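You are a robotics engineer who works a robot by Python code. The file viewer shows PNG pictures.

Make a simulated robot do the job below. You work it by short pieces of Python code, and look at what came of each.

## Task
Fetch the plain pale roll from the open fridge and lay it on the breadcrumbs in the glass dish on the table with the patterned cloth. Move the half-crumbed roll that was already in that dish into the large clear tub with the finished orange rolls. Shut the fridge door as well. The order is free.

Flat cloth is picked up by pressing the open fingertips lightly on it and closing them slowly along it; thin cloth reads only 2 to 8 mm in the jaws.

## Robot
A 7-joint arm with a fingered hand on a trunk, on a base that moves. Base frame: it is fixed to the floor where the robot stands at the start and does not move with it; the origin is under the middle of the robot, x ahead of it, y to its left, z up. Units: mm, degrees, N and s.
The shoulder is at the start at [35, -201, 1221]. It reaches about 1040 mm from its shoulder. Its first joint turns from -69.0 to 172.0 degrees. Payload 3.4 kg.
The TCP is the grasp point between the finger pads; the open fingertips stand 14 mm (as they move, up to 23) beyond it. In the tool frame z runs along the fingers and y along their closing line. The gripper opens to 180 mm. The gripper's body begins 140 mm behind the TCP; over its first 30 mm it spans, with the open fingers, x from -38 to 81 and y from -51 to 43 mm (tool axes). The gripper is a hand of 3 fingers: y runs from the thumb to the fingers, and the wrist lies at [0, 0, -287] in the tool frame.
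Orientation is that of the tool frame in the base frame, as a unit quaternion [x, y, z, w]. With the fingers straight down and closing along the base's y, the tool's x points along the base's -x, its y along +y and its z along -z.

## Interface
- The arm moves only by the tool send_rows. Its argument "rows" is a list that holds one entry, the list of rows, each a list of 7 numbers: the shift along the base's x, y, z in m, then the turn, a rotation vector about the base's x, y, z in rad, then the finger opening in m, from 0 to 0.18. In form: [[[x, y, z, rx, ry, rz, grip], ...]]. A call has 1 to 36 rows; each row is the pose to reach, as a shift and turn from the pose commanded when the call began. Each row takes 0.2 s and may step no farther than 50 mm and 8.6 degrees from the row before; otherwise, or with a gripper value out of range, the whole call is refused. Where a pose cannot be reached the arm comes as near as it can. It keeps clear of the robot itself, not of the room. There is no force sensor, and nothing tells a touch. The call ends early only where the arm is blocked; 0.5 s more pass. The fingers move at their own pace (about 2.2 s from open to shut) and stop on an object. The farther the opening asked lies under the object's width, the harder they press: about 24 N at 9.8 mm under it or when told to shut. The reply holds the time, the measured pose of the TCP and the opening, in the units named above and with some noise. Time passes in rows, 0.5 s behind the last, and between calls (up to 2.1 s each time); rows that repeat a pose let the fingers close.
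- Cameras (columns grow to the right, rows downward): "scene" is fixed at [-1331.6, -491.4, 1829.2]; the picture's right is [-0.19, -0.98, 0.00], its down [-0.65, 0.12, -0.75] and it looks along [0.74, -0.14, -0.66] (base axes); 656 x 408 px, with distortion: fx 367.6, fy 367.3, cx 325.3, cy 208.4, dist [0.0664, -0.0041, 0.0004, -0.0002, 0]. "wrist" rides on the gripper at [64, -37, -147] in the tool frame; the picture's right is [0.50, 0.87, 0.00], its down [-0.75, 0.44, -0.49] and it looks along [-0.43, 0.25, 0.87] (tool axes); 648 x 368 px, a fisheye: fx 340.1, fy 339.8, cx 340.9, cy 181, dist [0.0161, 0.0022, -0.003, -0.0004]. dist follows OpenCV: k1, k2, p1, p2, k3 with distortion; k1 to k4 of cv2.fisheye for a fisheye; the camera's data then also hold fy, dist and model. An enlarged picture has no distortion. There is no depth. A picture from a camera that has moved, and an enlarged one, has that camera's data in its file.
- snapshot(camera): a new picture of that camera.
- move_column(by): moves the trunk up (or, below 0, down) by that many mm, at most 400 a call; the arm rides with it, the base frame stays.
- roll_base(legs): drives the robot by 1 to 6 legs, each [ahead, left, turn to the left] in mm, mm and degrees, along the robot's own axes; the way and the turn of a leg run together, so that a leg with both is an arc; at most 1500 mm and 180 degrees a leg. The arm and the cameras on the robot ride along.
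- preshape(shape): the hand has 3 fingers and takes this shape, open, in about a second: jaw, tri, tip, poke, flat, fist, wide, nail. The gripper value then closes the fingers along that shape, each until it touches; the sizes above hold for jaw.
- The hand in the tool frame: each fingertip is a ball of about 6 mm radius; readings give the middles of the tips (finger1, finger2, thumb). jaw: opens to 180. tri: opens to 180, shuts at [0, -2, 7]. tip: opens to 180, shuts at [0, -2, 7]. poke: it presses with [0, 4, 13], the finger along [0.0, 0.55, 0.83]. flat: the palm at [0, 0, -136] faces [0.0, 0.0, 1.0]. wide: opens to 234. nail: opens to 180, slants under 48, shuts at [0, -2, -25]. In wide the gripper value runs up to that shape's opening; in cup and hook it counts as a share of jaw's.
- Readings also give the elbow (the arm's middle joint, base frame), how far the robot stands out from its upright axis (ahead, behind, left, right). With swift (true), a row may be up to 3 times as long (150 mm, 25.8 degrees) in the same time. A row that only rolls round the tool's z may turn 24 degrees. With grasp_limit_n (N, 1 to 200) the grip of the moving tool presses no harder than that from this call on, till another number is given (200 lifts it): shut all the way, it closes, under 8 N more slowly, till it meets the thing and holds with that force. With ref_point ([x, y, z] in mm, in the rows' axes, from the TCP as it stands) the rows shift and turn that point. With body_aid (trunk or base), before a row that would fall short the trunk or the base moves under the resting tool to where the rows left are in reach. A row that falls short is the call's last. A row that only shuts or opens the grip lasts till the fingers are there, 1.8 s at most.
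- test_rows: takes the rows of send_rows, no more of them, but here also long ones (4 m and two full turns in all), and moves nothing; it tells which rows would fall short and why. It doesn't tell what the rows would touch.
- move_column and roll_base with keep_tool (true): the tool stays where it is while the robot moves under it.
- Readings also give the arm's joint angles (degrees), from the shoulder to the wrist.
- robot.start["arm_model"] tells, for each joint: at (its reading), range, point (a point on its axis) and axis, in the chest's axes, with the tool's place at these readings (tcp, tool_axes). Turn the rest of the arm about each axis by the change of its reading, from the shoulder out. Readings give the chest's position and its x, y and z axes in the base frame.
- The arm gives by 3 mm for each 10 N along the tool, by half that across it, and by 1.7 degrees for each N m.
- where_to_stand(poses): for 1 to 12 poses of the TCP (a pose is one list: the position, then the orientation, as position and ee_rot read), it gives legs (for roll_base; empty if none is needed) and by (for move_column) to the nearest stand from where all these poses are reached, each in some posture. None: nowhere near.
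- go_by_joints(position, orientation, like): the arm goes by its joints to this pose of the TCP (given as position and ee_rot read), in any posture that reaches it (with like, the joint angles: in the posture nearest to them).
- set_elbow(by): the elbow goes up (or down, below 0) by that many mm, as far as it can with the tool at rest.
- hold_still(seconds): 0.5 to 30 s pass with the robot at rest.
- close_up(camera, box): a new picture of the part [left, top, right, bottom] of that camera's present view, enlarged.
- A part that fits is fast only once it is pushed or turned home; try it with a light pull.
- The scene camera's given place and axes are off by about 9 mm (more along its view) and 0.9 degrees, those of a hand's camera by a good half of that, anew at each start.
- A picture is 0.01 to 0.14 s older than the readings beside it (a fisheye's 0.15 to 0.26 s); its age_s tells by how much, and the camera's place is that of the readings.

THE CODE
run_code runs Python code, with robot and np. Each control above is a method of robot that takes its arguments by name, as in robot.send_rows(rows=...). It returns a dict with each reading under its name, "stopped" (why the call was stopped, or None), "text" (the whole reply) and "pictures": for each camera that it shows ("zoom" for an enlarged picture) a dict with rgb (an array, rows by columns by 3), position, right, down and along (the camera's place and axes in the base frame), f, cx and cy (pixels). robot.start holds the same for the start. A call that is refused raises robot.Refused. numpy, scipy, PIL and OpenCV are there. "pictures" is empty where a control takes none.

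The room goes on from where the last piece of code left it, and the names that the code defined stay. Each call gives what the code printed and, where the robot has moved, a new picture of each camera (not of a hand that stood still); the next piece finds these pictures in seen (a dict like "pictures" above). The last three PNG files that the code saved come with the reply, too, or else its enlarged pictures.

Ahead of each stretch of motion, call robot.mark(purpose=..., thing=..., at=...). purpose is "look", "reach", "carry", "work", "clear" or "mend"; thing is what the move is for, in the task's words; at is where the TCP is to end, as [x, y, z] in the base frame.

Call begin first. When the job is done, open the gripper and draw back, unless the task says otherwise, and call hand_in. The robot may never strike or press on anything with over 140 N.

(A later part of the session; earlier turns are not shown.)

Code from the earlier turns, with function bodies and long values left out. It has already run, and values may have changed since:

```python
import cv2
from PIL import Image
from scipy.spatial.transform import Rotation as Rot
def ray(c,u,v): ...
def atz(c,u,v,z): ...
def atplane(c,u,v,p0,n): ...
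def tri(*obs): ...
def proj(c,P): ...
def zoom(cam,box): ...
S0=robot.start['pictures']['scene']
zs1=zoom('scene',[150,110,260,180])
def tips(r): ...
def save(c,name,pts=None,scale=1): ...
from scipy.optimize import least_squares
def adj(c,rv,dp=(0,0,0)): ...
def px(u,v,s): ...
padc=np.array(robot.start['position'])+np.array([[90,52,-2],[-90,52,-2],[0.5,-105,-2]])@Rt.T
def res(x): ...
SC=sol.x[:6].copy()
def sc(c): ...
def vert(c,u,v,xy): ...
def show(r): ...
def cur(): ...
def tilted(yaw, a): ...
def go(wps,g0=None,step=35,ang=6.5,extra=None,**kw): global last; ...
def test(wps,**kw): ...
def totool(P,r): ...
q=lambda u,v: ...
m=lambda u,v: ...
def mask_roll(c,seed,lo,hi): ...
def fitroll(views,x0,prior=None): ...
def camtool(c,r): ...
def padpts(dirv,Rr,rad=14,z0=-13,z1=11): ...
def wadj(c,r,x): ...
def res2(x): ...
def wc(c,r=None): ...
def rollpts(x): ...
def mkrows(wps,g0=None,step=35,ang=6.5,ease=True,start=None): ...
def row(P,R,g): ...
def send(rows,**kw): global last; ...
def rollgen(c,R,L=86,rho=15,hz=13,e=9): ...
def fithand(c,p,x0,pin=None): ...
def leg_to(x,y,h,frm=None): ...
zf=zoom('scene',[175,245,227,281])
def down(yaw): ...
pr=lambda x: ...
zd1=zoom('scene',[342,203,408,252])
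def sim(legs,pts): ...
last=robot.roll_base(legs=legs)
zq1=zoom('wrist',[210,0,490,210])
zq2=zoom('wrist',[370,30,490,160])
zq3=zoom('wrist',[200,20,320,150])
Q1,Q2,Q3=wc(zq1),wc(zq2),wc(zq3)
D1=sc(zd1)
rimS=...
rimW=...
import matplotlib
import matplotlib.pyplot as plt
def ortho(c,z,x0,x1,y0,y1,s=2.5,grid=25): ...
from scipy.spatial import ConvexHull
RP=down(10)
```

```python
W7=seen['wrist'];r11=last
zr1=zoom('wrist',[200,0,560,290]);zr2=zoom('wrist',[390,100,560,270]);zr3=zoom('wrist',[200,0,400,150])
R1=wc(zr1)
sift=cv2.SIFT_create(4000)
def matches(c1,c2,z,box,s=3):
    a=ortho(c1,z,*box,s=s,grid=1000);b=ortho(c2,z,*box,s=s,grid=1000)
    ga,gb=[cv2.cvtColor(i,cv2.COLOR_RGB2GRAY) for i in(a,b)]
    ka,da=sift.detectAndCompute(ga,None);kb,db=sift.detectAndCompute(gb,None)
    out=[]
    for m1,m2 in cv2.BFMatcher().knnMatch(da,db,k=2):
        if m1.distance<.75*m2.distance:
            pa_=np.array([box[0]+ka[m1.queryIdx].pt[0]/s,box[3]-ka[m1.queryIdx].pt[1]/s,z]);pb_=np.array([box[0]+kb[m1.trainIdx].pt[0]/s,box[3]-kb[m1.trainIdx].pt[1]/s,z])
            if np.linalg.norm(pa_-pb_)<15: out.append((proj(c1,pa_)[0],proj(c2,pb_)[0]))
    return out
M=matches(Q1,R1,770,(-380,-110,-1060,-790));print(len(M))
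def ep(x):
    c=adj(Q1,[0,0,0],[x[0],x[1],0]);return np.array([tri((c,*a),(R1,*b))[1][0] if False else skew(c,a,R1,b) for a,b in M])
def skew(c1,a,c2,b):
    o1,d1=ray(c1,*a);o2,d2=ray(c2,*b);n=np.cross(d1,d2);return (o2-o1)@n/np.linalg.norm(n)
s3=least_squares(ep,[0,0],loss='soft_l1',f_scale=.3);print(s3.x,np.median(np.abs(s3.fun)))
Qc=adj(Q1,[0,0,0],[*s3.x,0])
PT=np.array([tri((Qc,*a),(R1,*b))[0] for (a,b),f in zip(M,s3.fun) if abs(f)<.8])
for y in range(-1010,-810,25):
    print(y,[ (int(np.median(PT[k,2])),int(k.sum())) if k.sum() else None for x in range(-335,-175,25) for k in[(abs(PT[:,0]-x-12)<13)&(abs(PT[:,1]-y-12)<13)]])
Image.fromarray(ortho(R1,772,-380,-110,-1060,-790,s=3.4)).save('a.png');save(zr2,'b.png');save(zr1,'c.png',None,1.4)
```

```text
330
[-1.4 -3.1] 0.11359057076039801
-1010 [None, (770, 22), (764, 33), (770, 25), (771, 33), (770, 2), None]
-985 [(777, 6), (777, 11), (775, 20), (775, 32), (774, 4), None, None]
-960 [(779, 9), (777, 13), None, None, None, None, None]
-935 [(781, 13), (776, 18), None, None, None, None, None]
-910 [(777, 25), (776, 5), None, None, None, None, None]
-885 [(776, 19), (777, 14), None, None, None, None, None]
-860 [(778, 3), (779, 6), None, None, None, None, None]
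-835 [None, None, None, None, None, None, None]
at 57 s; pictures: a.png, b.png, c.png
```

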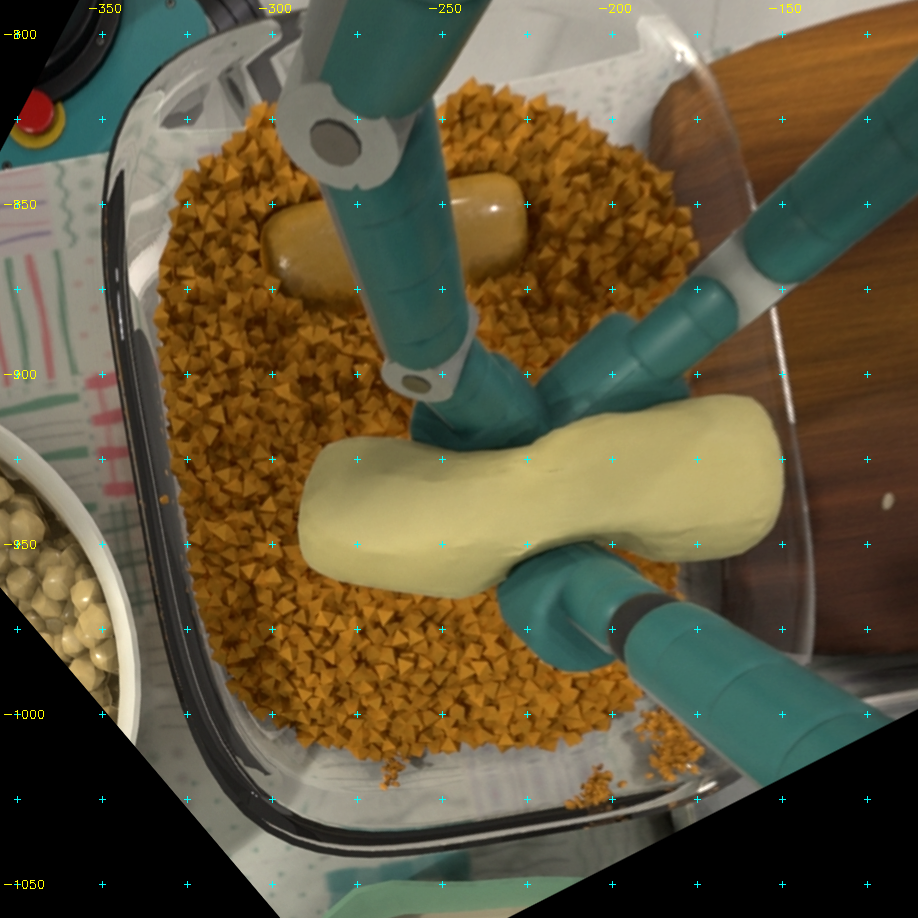

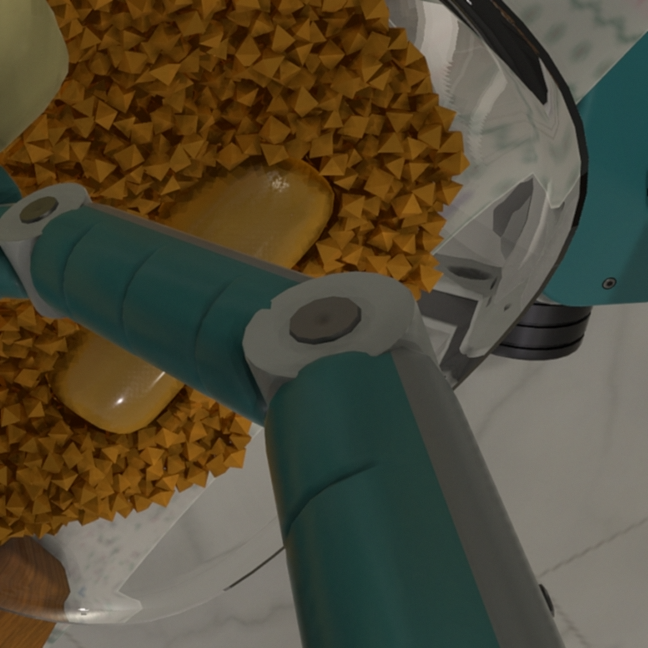

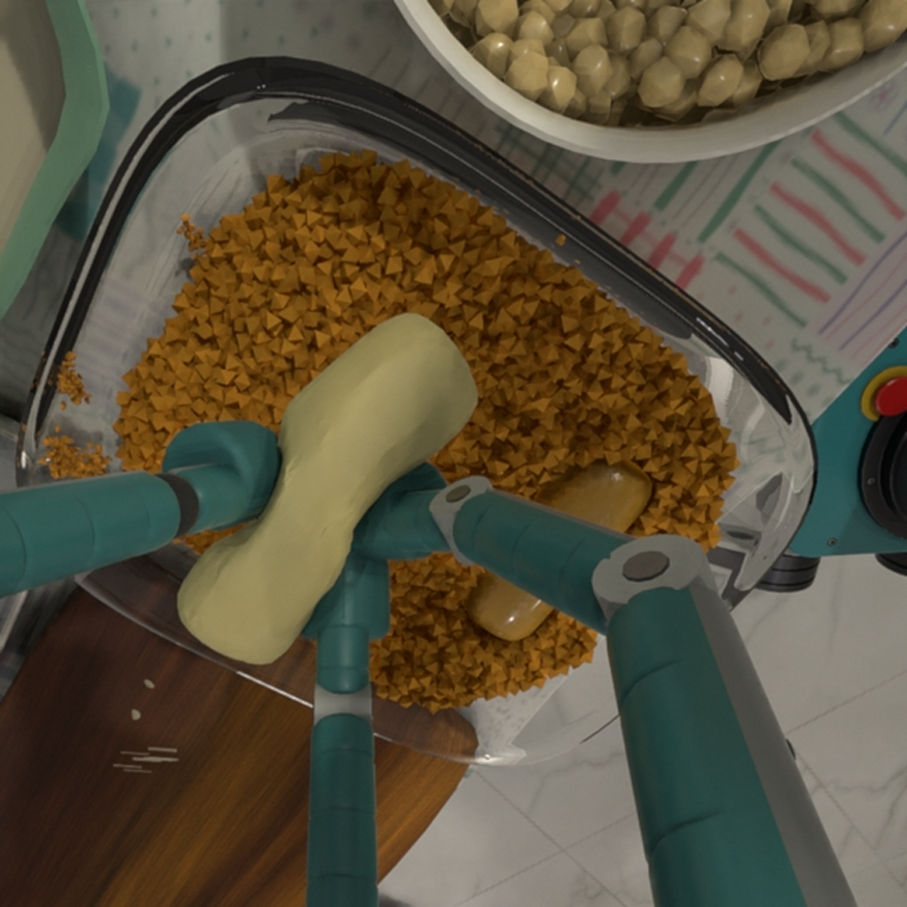

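```python
G=np.array([-250,-943,783.5])
rows=mkrows([(G+[0,0,14],RP,0),(G,RP,0)],step=16)
r=send(rows)
robot.mark(purpose="clear",thing="plain pale roll",at=[-250,-943,830])
p,R=cur()
r=send([row(p,R,60)])
```

```text
stopped : None
t : 58.1
position : [-248.3, -942.0, 783.4]
ee_rot : [-0.085, 0.996, 0.001, 0.001]
grip_width : 14.9
fingertips : [[-0.1, 1.6, 7.1], [-5.8, 3.9, 6.0], [-0.4, -20.0, 7.3]]
joint angles : [66.0, 43.7, -79.0, 109.0, 69.1, -88.7, -81.3]
elbow : [-615.3, -958.3, 1095.9]
robot x, y, heading : [-514.3, -429.2, -45.2]
stands out : [617.0, 262.0, 269.0, 523.0]
trunk travel left (down, up) : [-329.0, 213.0]
stopped : None
t : 59.6
position : [-247.9, -942.2, 783.4]
ee_rot : [-0.085, 0.996, 0.001, 0.001]
grip_width : 59.9
fingertips : [[31.4, 18.3, 7.3], [-32.2, 18.3, 6.4], [-0.1, -36.6, 6.8]]
joint angles : [66.0, 43.7, -79.0, 109.0, 69.1, -88.7, -81.4]
elbow : [-615.3, -958.3, 1095.9]
robot x, y, heading : [-514.3, -429.2, -45.2]
stands out : [624.0, 262.0, 269.0, 523.0]
trunk travel left (down, up) : [-329.0, 213.0]
at 60 s; pictures: scene, wrist
```

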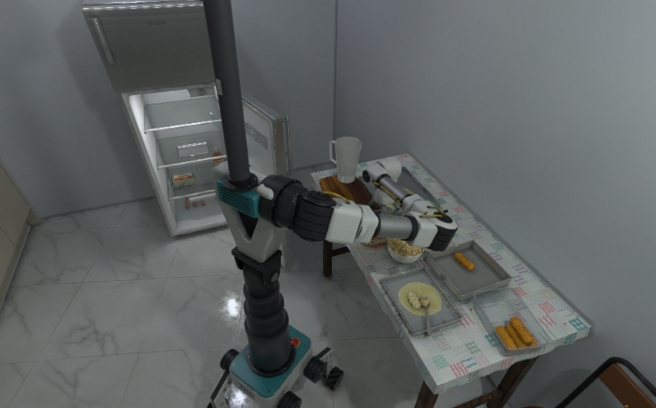

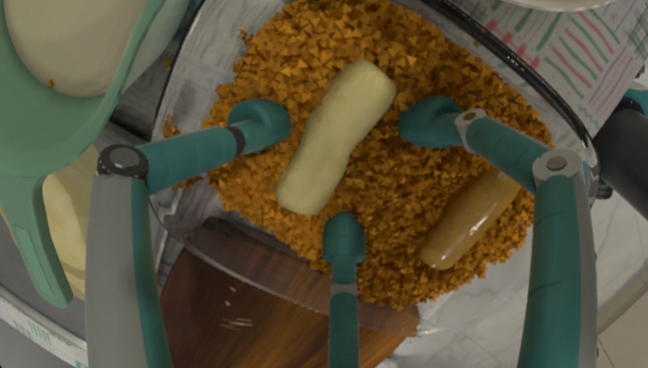

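```python
W8=seen['wrist'];r12=last
zu1=zoom('wrist',[395,140,555,300]);zu2=zoom('wrist',[225,40,445,240]);zu3=zoom('wrist',[0,0,260,240])
```

```text
at 62 s; pictures: 096_zoom.png, 097_zoom.png, 098_zoom.png
```

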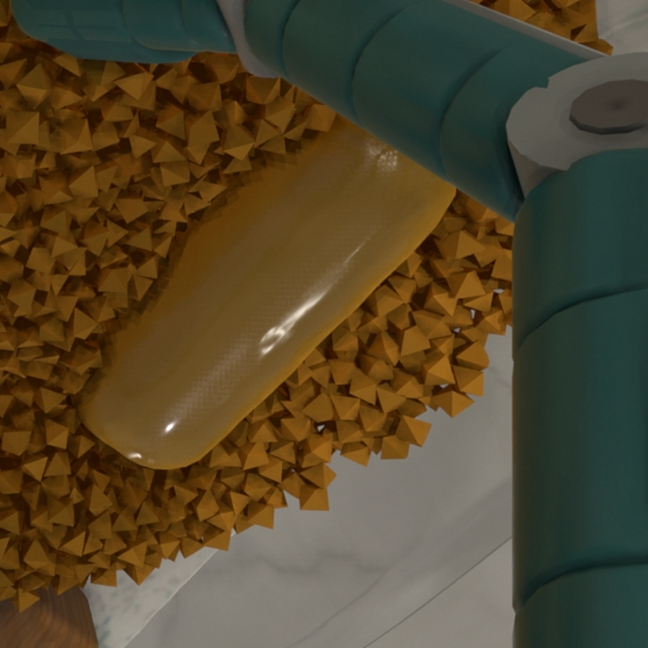

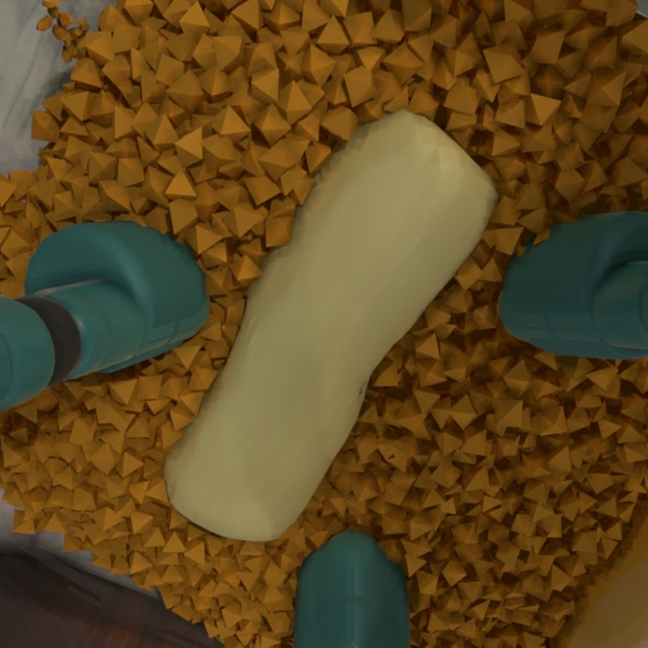

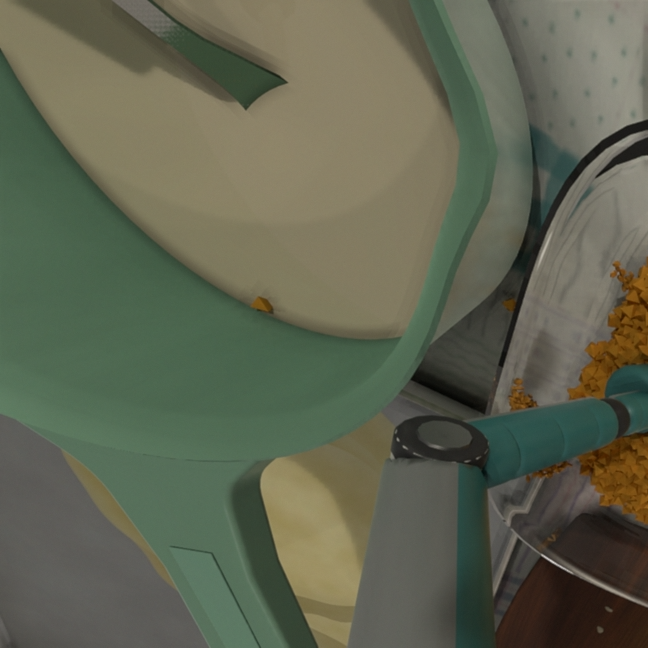

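```python
Q2c=adj(Q2,[0,0,0],[*s3.x,0])
outl=[(wc(zu1,r12),[(80,412),(92,433),(125,457),(165,468),(200,458),(250,412),(310,350),(380,280),(430,232),(455,195)]),
(wc(zr2,r11),[(55,392),(75,415),(115,432),(145,425),(180,388),(300,258),(325,225),(335,198),(322,175),(290,159)]),
(Q2c,[(255,337),(285,355),(303,380),(292,420),(240,485),(190,550)]),
(D1,[(180,205),(195,194),(215,196),(235,218),(258,250),(275,278)])]
def hulld(c,P,pts):
    H=ConvexHull(proj(c,P));return (np.array(pts)@H.equations[:,:2].T+H.equations[:,2]).max(1)
def rs(x):
    P=Rot.from_euler('yz',[x[8],x[3]],degrees=True).apply(rollpts([0,0,0,0,*x[4:8]]))+x[:3]
    r=[hulld(c,P,p)/c['f']*np.linalg.norm(x[:3]-c['position'])*(0.5 if c is D1 else 1) for c,p in outl]
    return np.r_[np.concatenate(r),(x[4]-85)/4,(x[5]-15)/1.5,(x[6]-9)/2,(x[7]-13)/1.5,x[8]/4]
s4=least_squares(rs,[-264,-858,768,12,85,15,9,13,0]);xh=s4.x;print(xh,np.sqrt(np.mean(s4.fun**2)))
PH=Rot.from_euler('yz',[xh[8],xh[3]],degrees=True).apply(rollpts([0,0,0,0,*xh[4:8]]))+xh[:3]
save(wc(zu1,r12),'a.png',PH[::3]);save(wc(zr2,r11),'b.png',PH[::3])
Image.fromarray(ortho(wc(W8,r12),778,-380,-110,-1060,-790,s=3)).save('c.png')
```

```text
[-263.9 -857.1  766.3   10.5   79.5   13.7    9.5   12.1    1.9] 0.7340799301139352
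at 62 s; pictures: a.png, b.png, c.png
```

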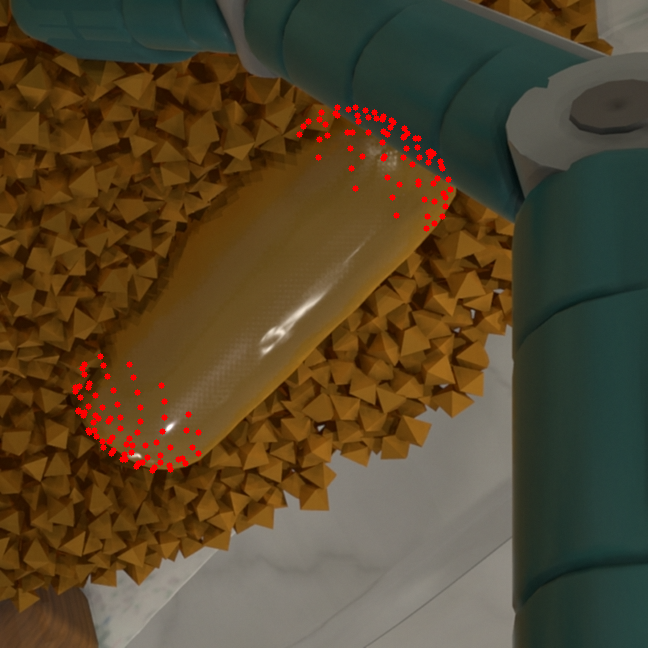

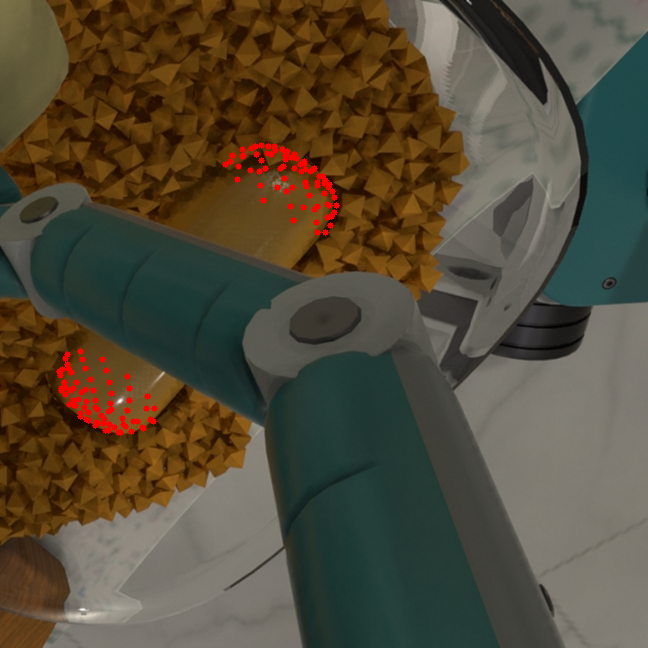

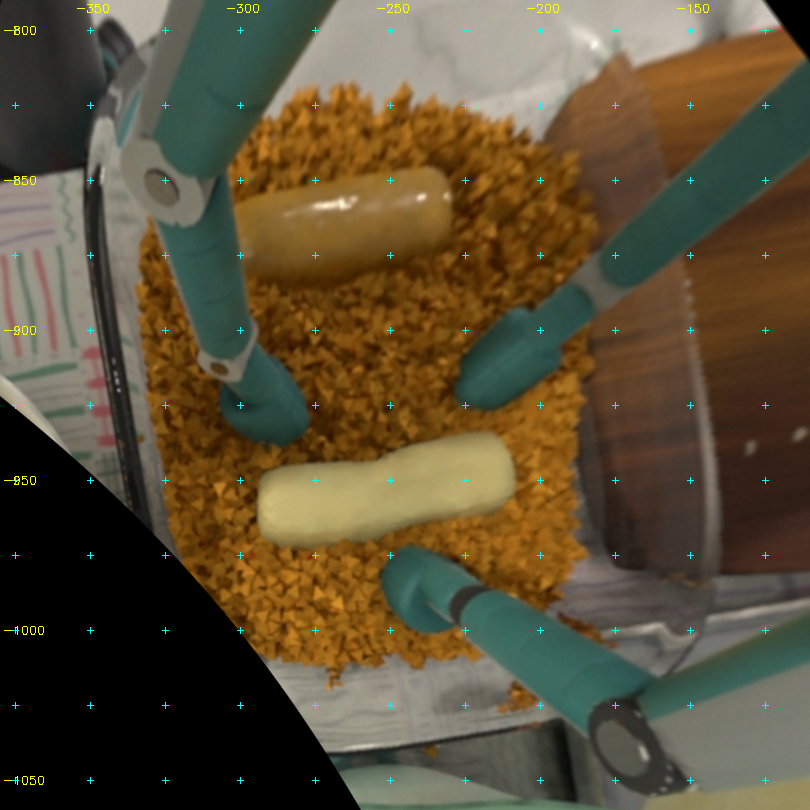

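```python
RH=down(10.5);GH=np.array([-264,-857,772.])+5.5*RH.apply([0,1,0])
robot.mark(purpose="reach",thing="half-crumbed roll",at=GH.round().tolist())
p,R=cur()
r=go([(p+[0,0,14],RP,60),(p+[-1,6,40],RP,60),((p+GH)/2+[0,0,52],RH,56),(GH+[0,0,36],RH,56)],step=20)
```

```text
stopped : None
t : 64.7
position : [-266.6, -852.8, 808.1]
ee_rot : [-0.091, 0.996, -0.001, 0.0]
grip_width : 55.4
fingertips : [[30.0, 16.0, 7.5], [-30.2, 16.9, 6.4], [-0.1, -34.4, 6.7]]
joint angles : [65.9, 43.9, -80.2, 124.0, 68.7, -93.2, -67.9]
elbow : [-616.1, -961.0, 1090.1]
robot x, y, heading : [-514.3, -429.2, -45.2]
stands out : [547.0, 262.0, 269.0, 522.0]
trunk travel left (down, up) : [-329.0, 213.0]
at 65 s; pictures: scene, wrist
```

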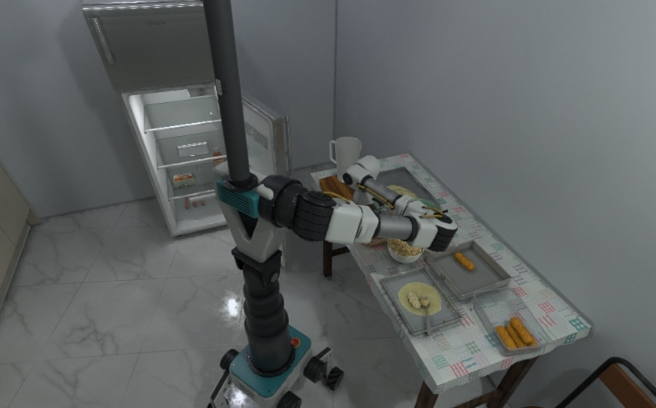

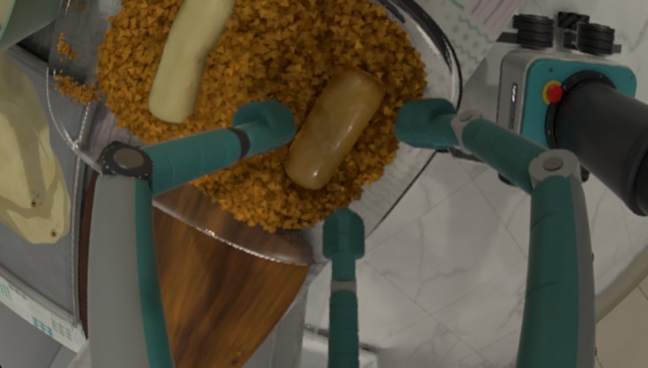

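```python
W9=seen['wrist'];r13=last
zv1=zoom('wrist',[240,30,470,240]);zv2=zoom('wrist',[0,0,260,260])
Image.fromarray(ortho(wc(zv1,r13),768,-350,-180,-920,-790,s=5,grid=10)).save('a.png');save(zv1,'b.png',PH[::3],1.4);save(zv2,'c.png')
```

```text
at 67 s; pictures: a.png, b.png, c.png
```

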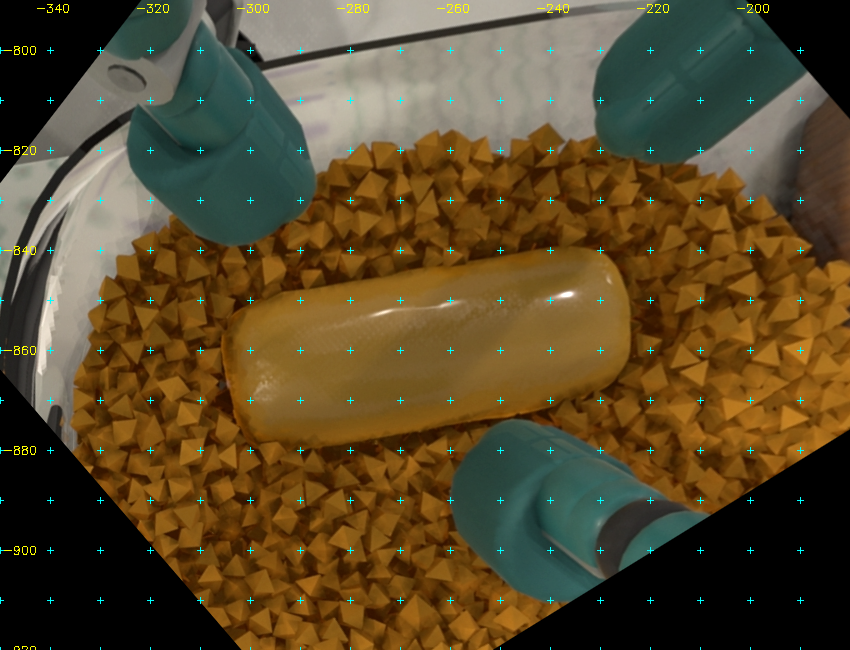

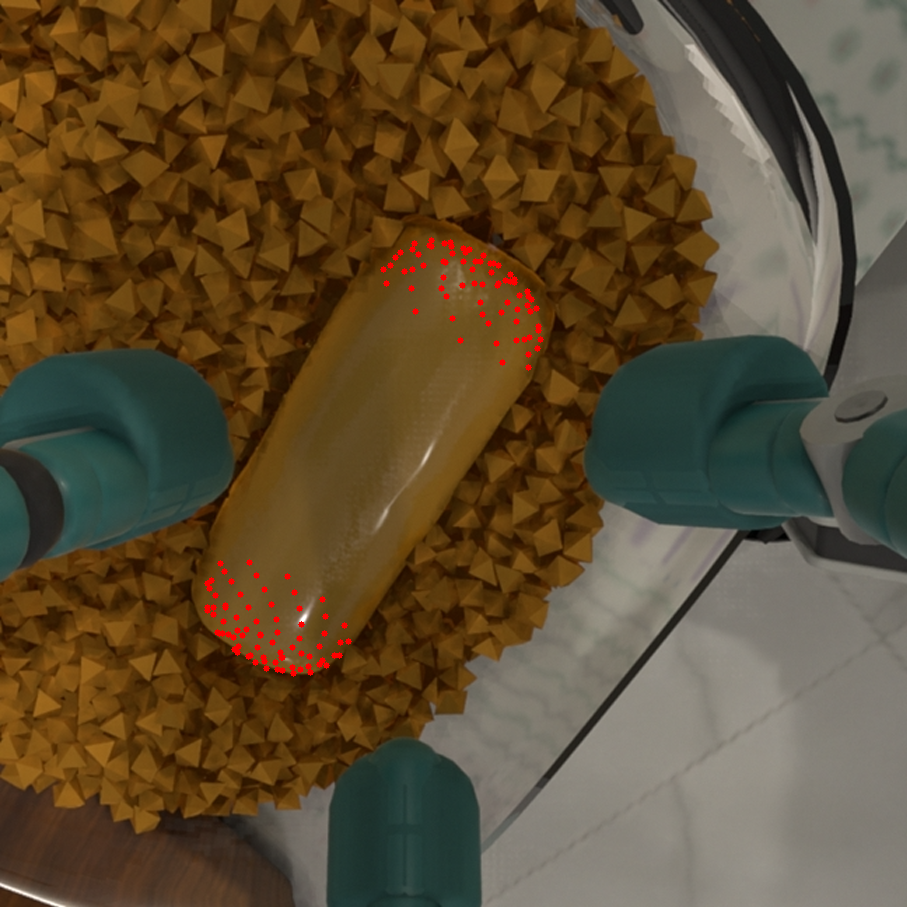

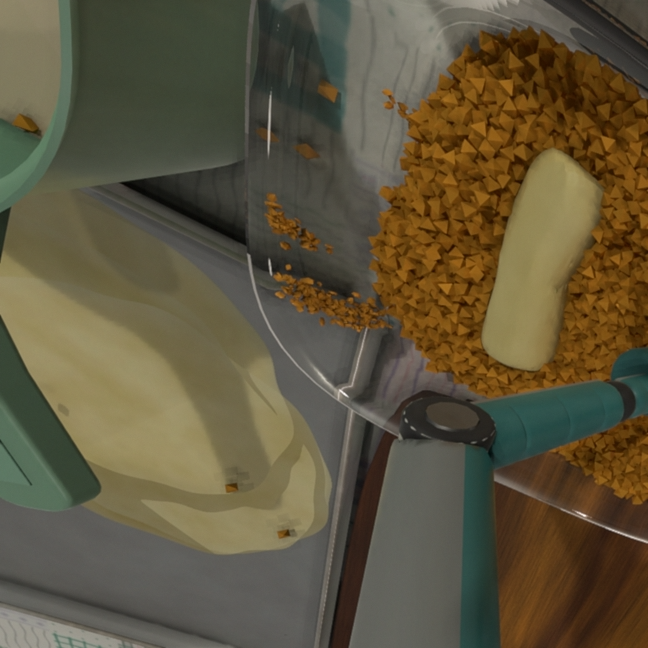

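```python
RH=down(10);CH=np.array([-264.7,-859.5,0]);V=RH.apply([0,1,0]);Zv=np.array([0,0,1.])
rows=mkrows([(CH+7*V+792*Zv,RH,56)],step=8,ease=False)
for k in np.linspace(0,1,10)[1:]: rows.append(row(CH+(7-4*k)*V+(792-20.5*k)*Zv,RH,56))
r=send(rows)
zv3=zoom('wrist',[225,40,475,270])
```

```text
stopped : None
t : 72.4
position : [-266.1, -856.8, 772.3]
ee_rot : [-0.086, 0.996, 0.004, 0.0]
grip_width : 55.1
fingertips : [[30.3, 16.7, 8.2], [-29.7, 17.2, 8.2], [-0.1, -34.4, 6.7]]
joint angles : [63.1, 43.3, -81.9, 120.7, 65.2, -90.0, -69.3]
elbow : [-617.4, -952.0, 1074.5]
robot x, y, heading : [-514.4, -429.1, -45.2]
stands out : [551.0, 262.0, 269.0, 519.0]
trunk travel left (down, up) : [-329.0, 213.0]
at 73 s; pictures: scene, wrist, 104_zoom.png
```

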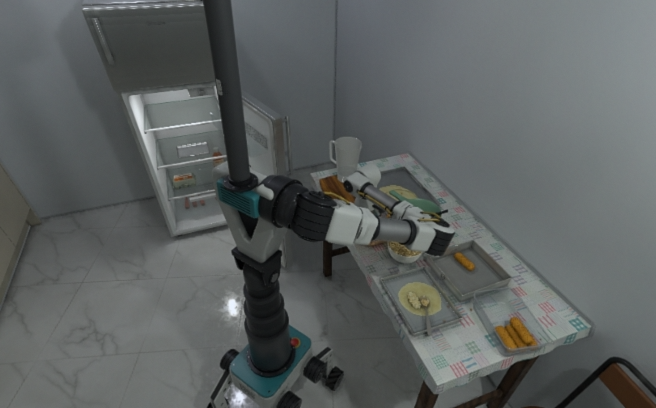

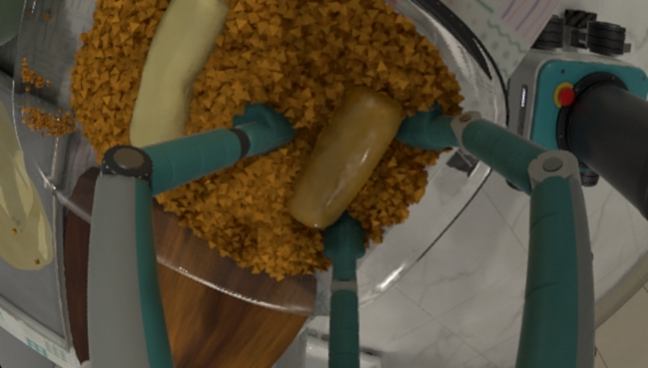

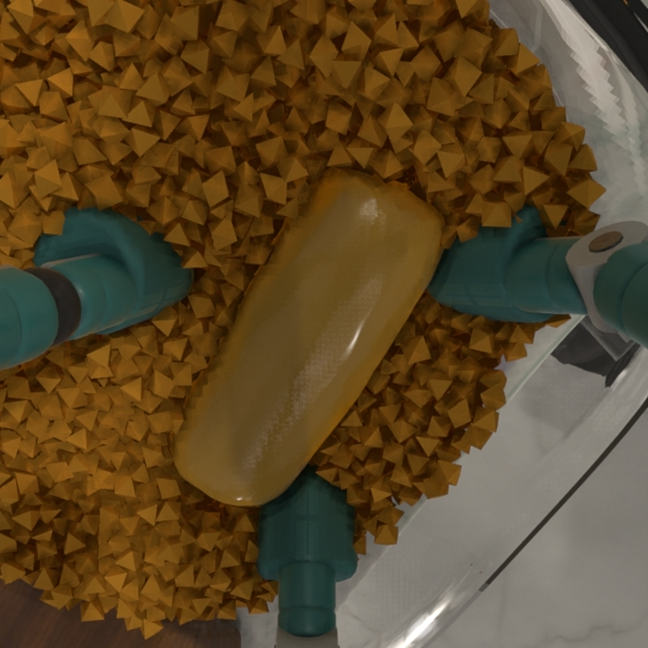

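```python
p,R=cur()
r=send([[0,0,0,0,0,0,g/1000] for g in (51,46,41,36,0,0,0)],grasp_limit_n=5)
zv4=zoom('wrist',[225,40,475,270])
```

```text
stopped : None
t : 77.5
position : [-265.5, -856.3, 772.0]
ee_rot : [-0.087, 0.996, 0.001, 0.0]
grip_width : 30.3
fingertips : [[14.4, 10.1, 6.4], [-15.5, 10.2, 5.7], [0.5, -21.2, 7.1]]
joint angles : [63.0, 43.2, -82.2, 120.8, 64.8, -90.0, -69.1]
elbow : [-620.4, -950.1, 1073.7]
robot x, y, heading : [-514.3, -429.2, -45.2]
stands out : [545.0, 262.0, 269.0, 517.0]
trunk travel left (down, up) : [-329.0, 213.0]
at 78 s; pictures: scene, wrist, 107_zoom.png
```

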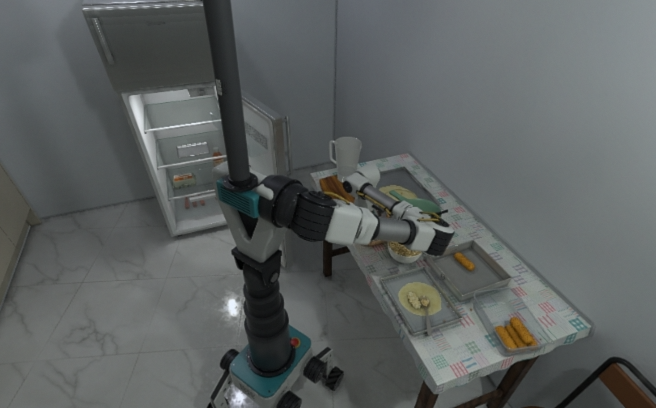

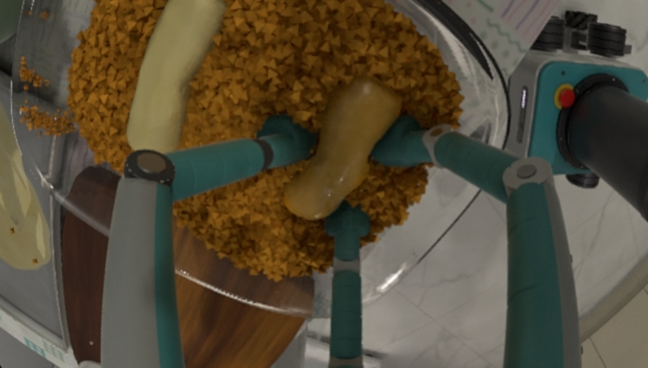

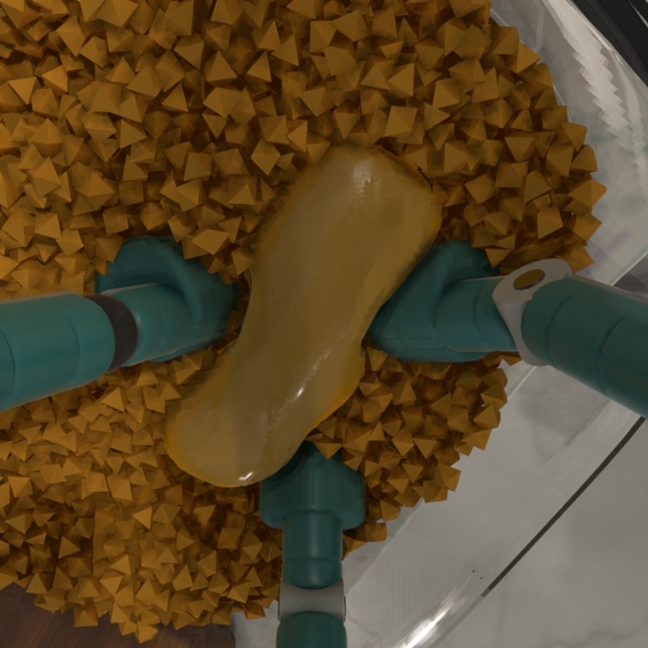

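```python
robot.mark(purpose="carry",thing="half-crumbed roll",at=[-705,-1175,780])
rows=[[0,-0.0002*k,z/1000,0,0,0,0] for k,z in enumerate((3,7,11,16,22,29,37,45,52,57))]
r=send(rows)
zv5=zoom('wrist',[225,40,475,270])
```

```text
stopped : None
t : 80.4
position : [-265.1, -858.6, 828.1]
ee_rot : [-0.087, 0.996, 0.001, 0.001]
grip_width : 27.1
fingertips : [[13.0, 8.7, 5.6], [-14.2, 8.6, 5.7], [-0.5, -20.4, 6.8]]
joint angles : [67.3, 44.0, -78.4, 124.2, 71.2, -94.8, -67.7]
elbow : [-615.0, -959.5, 1097.2]
robot x, y, heading : [-514.3, -429.2, -45.2]
stands out : [546.0, 262.0, 269.0, 524.0]
trunk travel left (down, up) : [-329.0, 213.0]
at 81 s; pictures: scene, wrist, 110_zoom.png
```

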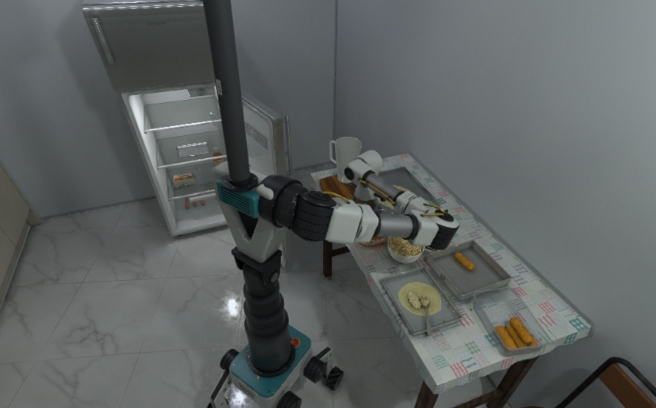

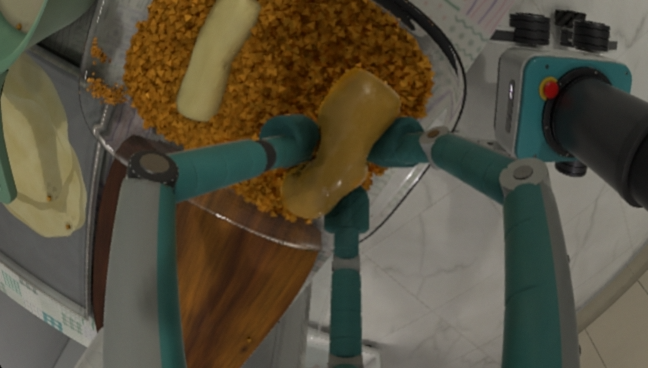

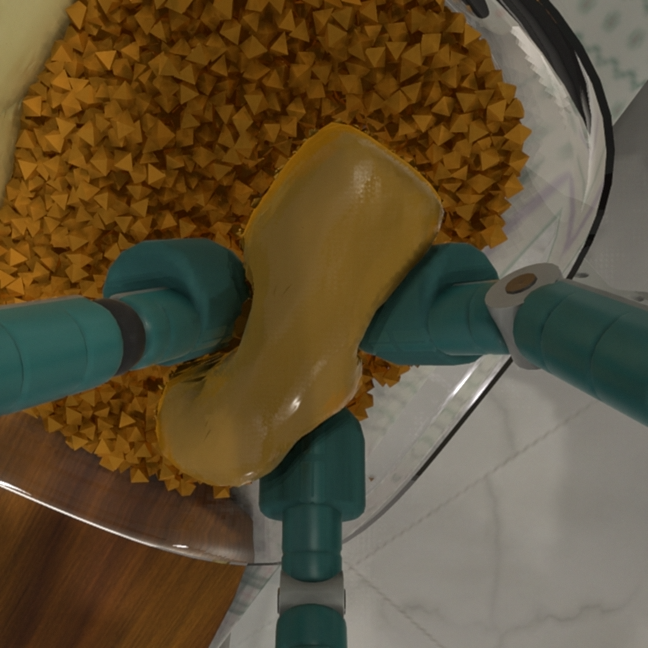

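```python
zt2=zoom('scene',[465,280,560,365]);T2=sc(zt2)
print('roll ends',atz(T2,265,228,772),atz(T2,310,222,772),atz(T2,338,186,795))
print('rim',[atz(T2,u,v,810) for u,v in[(152,68),(318,38),(520,298),(305,335)]])
print('utensil',atz(sc(S0),447,211,860))
Image.fromarray(np.hstack([ortho(T2,748,-900,-560,-1360,-1080,s=2),ortho(T2,810,-900,-560,-1360,-1080,s=2)])).save('a.png')
RT=down(3)
wp=[([-285,-875,868],RH,0),([-480,-1020,900],down(7),0),([-705,-1190,885],RT,0)]
test(wp+[([-705,-1190,770],RT,0)])
```

```text
roll ends [ -771.5 -1163.2   772. ] [ -773.1 -1195.    772. ] [ -764.1 -1213.    795. ]
rim [array([ -661.8, -1129.9,   810. ]), array([ -660.3, -1257.3,   810. ]), array([ -866.6, -1267.4,   810. ]), array([ -863.6, -1123.2,   810. ])]
utensil [ -299.2 -1194.1   860. ]
every row is in reach
fingertips at the last pose, as now bent (base frame): [[-718.0, -1180.0, 764.0], [-692.0, -1179.0, 764.0], [-704.0, -1208.0, 763.0]]
at 84 s; pictures: scene, wrist, a.png
```

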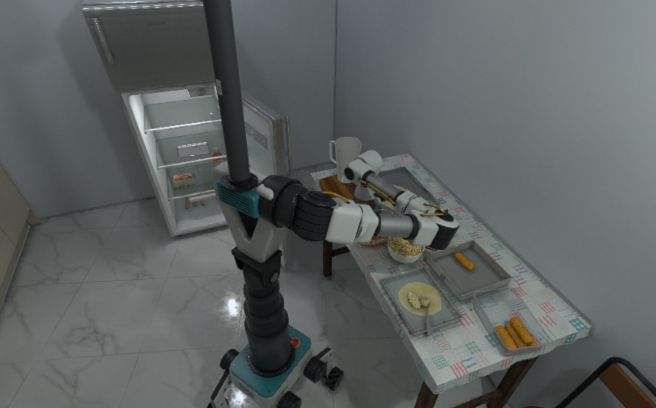

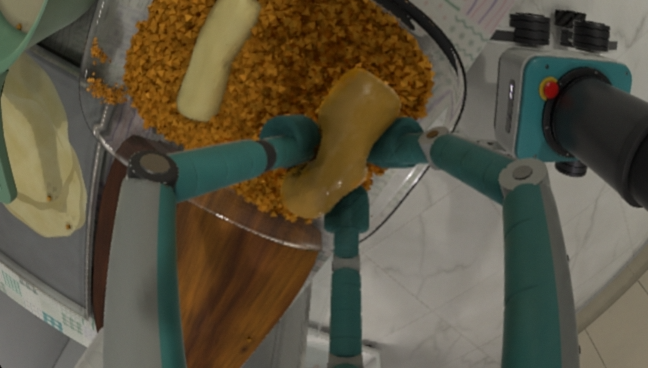

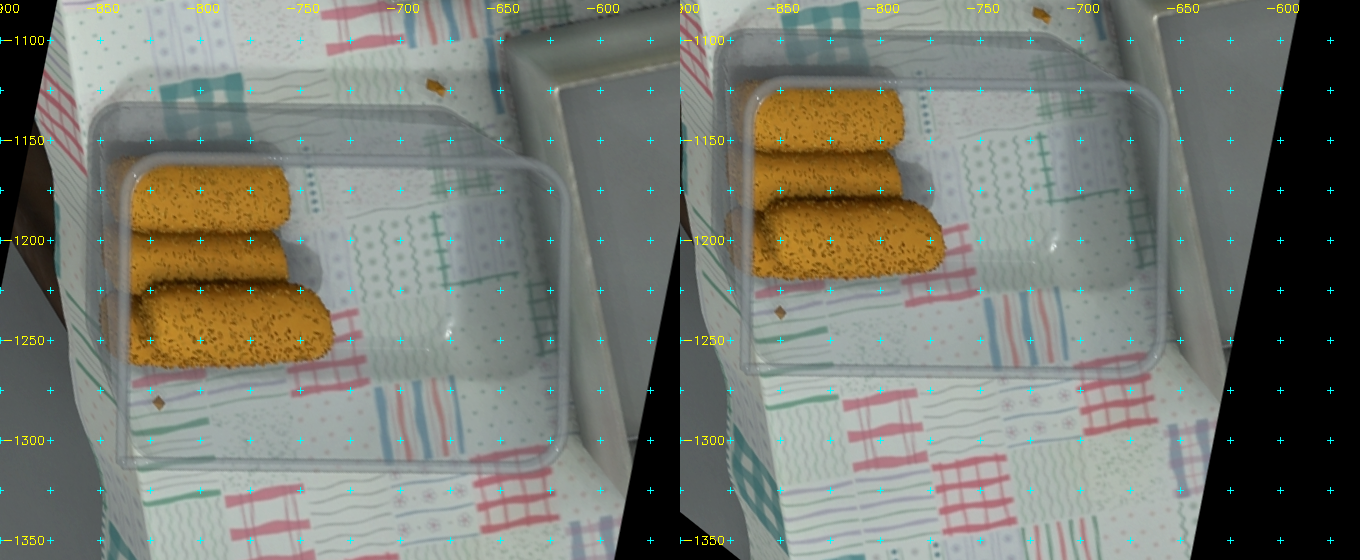

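```python
RT=down(1)
robot.mark(purpose="carry",thing="half-crumbed roll",at=[-716,-1183,770])
r=go([([-285,-875,868],RH,0),([-480,-1020,895],down(6),0),([-716,-1183,862],RT,0)],step=34)
zx1=zoom('wrist',[170,0,530,300])
```

```text
stopped : None
t : 89.2
position : [-715.8, -1179.6, 863.1]
ee_rot : [-0.009, 1.0, -0.001, -0.004]
grip_width : 26.8
fingertips : [[13.0, 8.7, 5.6], [-14.2, 8.6, 5.7], [0.0, -19.4, 7.9]]
joint angles : [59.2, 94.7, -68.8, 98.1, 90.1, -77.6, -132.4]
elbow : [-904.8, -872.4, 1232.8]
robot x, y, heading : [-514.3, -429.2, -45.2]
stands out : [452.0, 263.0, 268.0, 769.0]
trunk travel left (down, up) : [-329.0, 213.0]
at 89 s; pictures: scene, wrist, 116_zoom.png
```

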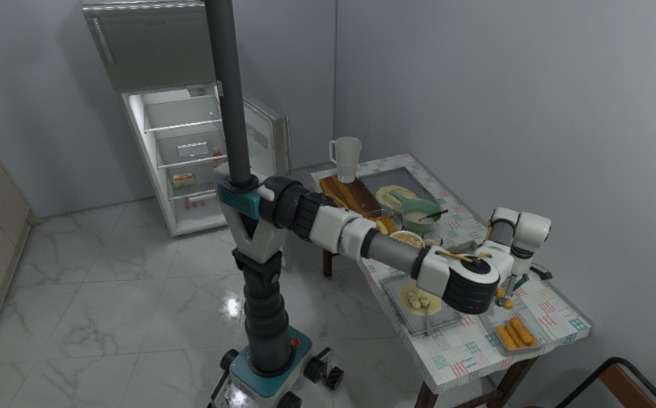

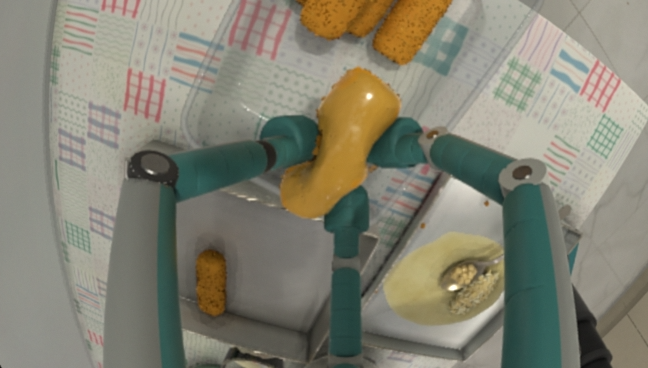

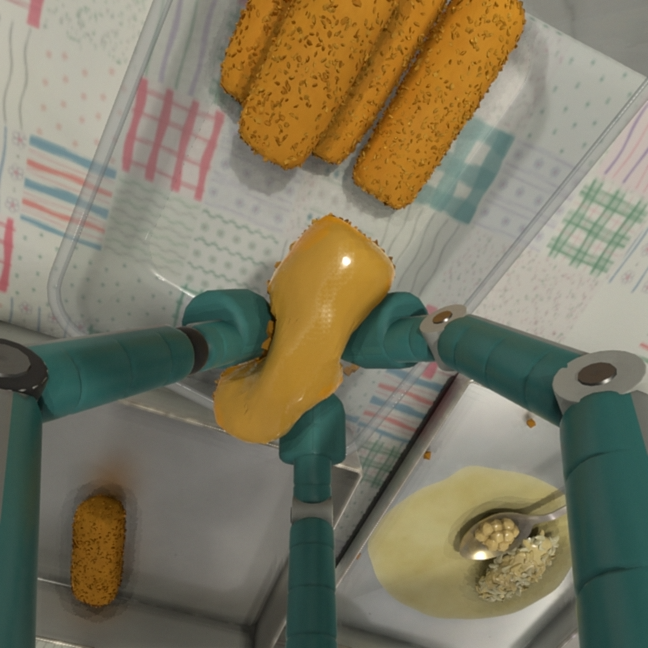

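```python
W10=seen['wrist'];r14=last;X1=wc(zx1)
M=matches(T2,X1,748,(-900,-560,-1360,-1080),s=2.5);print(len(M))
PT=np.array([np.r_[tri((T2,*a),(X1,*b))[0],skew(T2,a,X1,b)] for a,b in M]);print(PT)
Image.fromarray(np.hstack([ortho(X1,748,-900,-560,-1360,-1080,s=2),ortho(X1,810,-900,-560,-1360,-1080,s=2)])).save('a.png')
zx2=zoom('scene',[470,260,560,360]);save(sc(zx2),'b.png',tips(last))
```

```text
15
[[ -837.2 -1107.5   742.4    -3.4]
 [ -837.2 -1107.5   742.4    -3.4]
 [ -826.1 -1104.6   742.3    -3.2]
 [ -826.1 -1104.6   742.3    -3.2]
 [ -726.7 -1283.2   732.2    -4.5]
 [ -722.3 -1286.8   730.9    -3.8]
 [ -706.7 -1219.7   734.8    -1. ]
 [ -706.7 -1219.7   734.8    -1. ]
 [ -705.  -1228.5   734.1    -1.2]
 [ -688.8 -1235.1   733.     -0.4]
 [ -677.8 -1104.3   740.8     1.4]
 [ -661.6 -1284.2   727.3     0. ]
 [ -661.6 -1284.2   727.3     0. ]
 [ -651.4 -1327.1   718.5    -0.8]
 [ -651.4 -1327.1   718.5    -0.8]]
at 92 s; pictures: a.png, b.png
```

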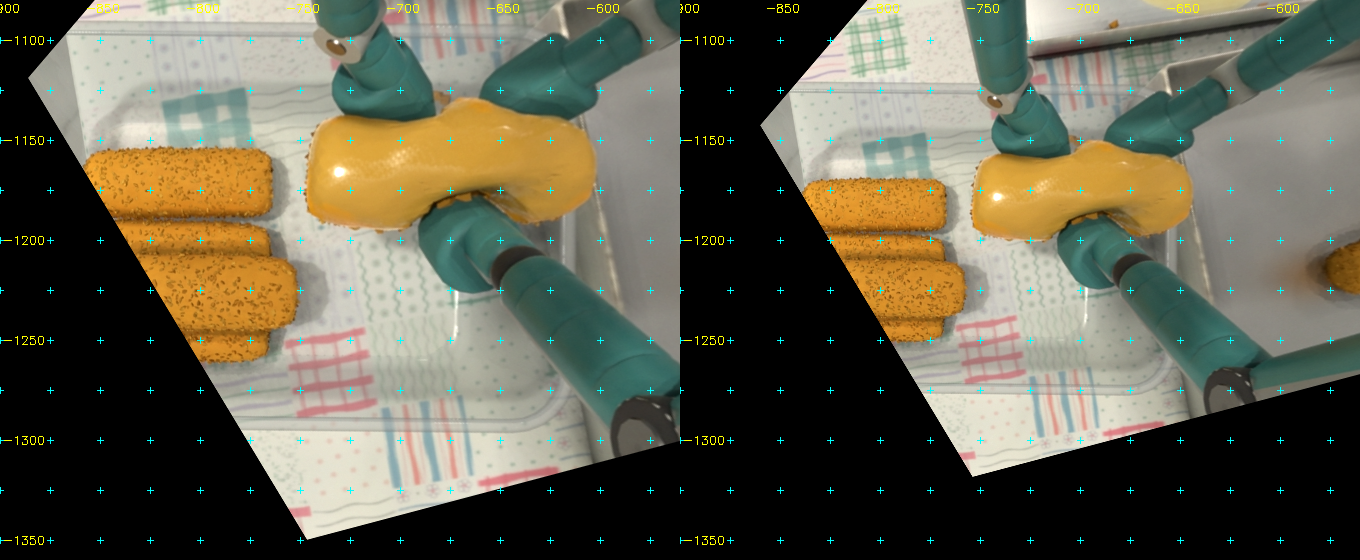

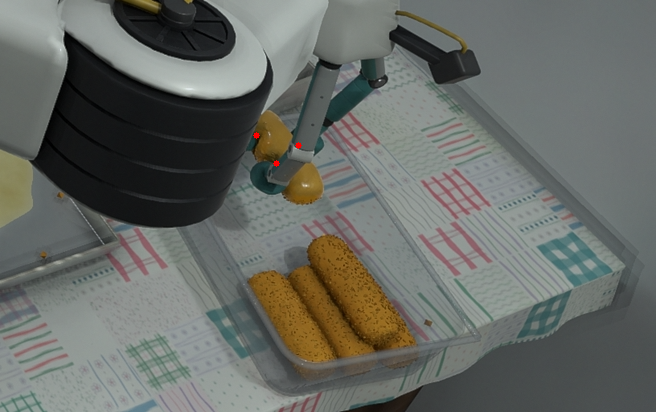

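```python
# cloth features seen in both wrist views at the dish
for n,a,b in[('green end',(529,177),px(716,257,1.4)),('red end',(587,97),px(815,131,1.4)),('red end2',(564,131),px(776,186,1.4)),('red end3',(541,163),px(735,231,1.4)),('red tip',(608,211),px(828,298,1.4)),('red tip2',(628,184),px(862,257,1.4))]:
    print(n,*tri((Qc,*a),(R1,*b)))
MC=[(a,b) for a,b in M]
def res3(x):
    r=[];zt_=x[6]
    cS=lambda c:adj(c,x[:3],x[3:6])
    cX=adj(X1,x[7:10],x[10:13])
    for a,b in MC: r+=list((atz(cS(zt2),*a,zt_)-atz(cX,*b,zt_))[:2]/1.5)
    for c,uv,P,s in [(zs1,(119.5,286),padc[0]+[0,0,1],3),(zs1,(142.5,192.5),padc[1]+[0,0,1],3),(zs1,(293,222.5),padc[2]+[0,0,1],3),(zf,(319,205),[421,-2,13],4),(zs1,(224,235),[952,0.5,549],3),(zs1,(171,281),[868.2,51,546],3),(zs1,(353,250),[899.4,-142.4,546],3),(zd1,(226,243),[-264.7,-859.5,771],3)]:
        cc=cS(c);r+=list((proj(cc,P)[0]-uv)/c['f']*np.linalg.norm(np.array(P)-cc['position'])/s)
    r+=list(x[:3]/.015)+list(x[3:6]/8)+list(x[7:10]/.004)+list(x[10:13]/2)
    return np.array(r)
s5=least_squares(res3,np.r_[SC,745,np.zeros(6)],x_scale=np.r_[[.01]*3,[5]*4,[.01]*3,[5]*3]);print(s5.cost,np.degrees(s5.x[:3]),s5.x[3:7],np.degrees(s5.x[7:10]),s5.x[10:]);print(s5.fun)
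```

```text
green end [-363.6 -890.5  750.7] [0.8, 0.8]
red end [-401.4 -896.7  749.8] [0.1, 0.1]
red end2 [-385.9 -893.9  751.8] [0.3, 0.3]
red end3 [-372.4 -890.1  746.1] [0.1, 0.1]
red tip [-380.4 -850.6  747.3] [0.3, 0.3]
red tip2 [-393.9 -853.2  746.8] [0.0, 0.0]
6.559174607177154 [-0.4 -1.4  0.1] [ -2.8  -3.3   5.3 749.7] [0.1 0.1 0. ] [-0.5  1.  -1.1]
[-0.1 -0.1 -0.1 -0.1 -0.  -0.  -0.  -0.   0.4  0.1 -0.1  0.1 -0.  -0.
 -0.  -0.   0.   0.  -0.1  0.   0.  -0.1 -0.  -0.1 -0.  -0.1 -0.1  0.3
 -0.1  0.3 -0.7  0.6 -0.4 -0.3  2.1  0.4 -0.6 -0.1  0.2  0.   0.  -0.3
 -0.7 -0.5 -0.5  1.  -0.4 -1.6  0.1 -0.3 -0.4  0.7  0.3  0.2  0.2 -0.2
  0.5 -0.6]
at 92 s; pictures: none, as the robot has not moved
```

```python
SC=s5.x[:6].copy()
G=np.array([-713,-1182,770.5])
r=send(mkrows([(G+[0,0,18],RT,0),(G+[0,0,4],RT,0)],step=18)+[row(G,RT,0)])
robot.mark(purpose="clear",thing="half-crumbed roll",at=[-713,-1182,880])
r=send([[0,0,0,0,0,0,g/1000] for g in (36,45,54)])
zy1=zoom('wrist',[200,0,500,280])
```

```text
stopped : None
t : 95.9
position : [-713.0, -1184.0, 770.6]
ee_rot : [-0.01, 1.0, 0.0, 0.002]
grip_width : 26.8
fingertips : [[13.0, 8.7, 5.6], [-12.1, 9.7, 6.5], [0.0, -19.4, 7.9]]
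joint angles : [52.7, 89.8, -73.6, 92.8, 88.3, -65.9, -133.0]
elbow : [-884.5, -888.9, 1208.5]
robot x, y, heading : [-514.3, -429.2, -45.2]
stands out : [456.0, 263.0, 268.0, 770.0]
trunk travel left (down, up) : [-329.0, 213.0]
stopped : None
t : 98.1
position : [-711.9, -1183.9, 769.6]
ee_rot : [-0.01, 1.0, 0.0, 0.002]
grip_width : 53.9
fingertips : [[29.2, 15.7, 7.4], [-32.2, 17.9, 7.1], [-0.3, -33.0, 7.5]]
joint angles : [52.6, 89.8, -73.7, 92.8, 88.3, -65.8, -132.9]
elbow : [-884.5, -888.9, 1208.5]
robot x, y, heading : [-514.3, -429.2, -45.2]
stands out : [460.0, 263.0, 268.0, 770.0]
trunk travel left (down, up) : [-328.0, 214.0]
at 98 s; pictures: scene, wrist, 121_zoom.png
```

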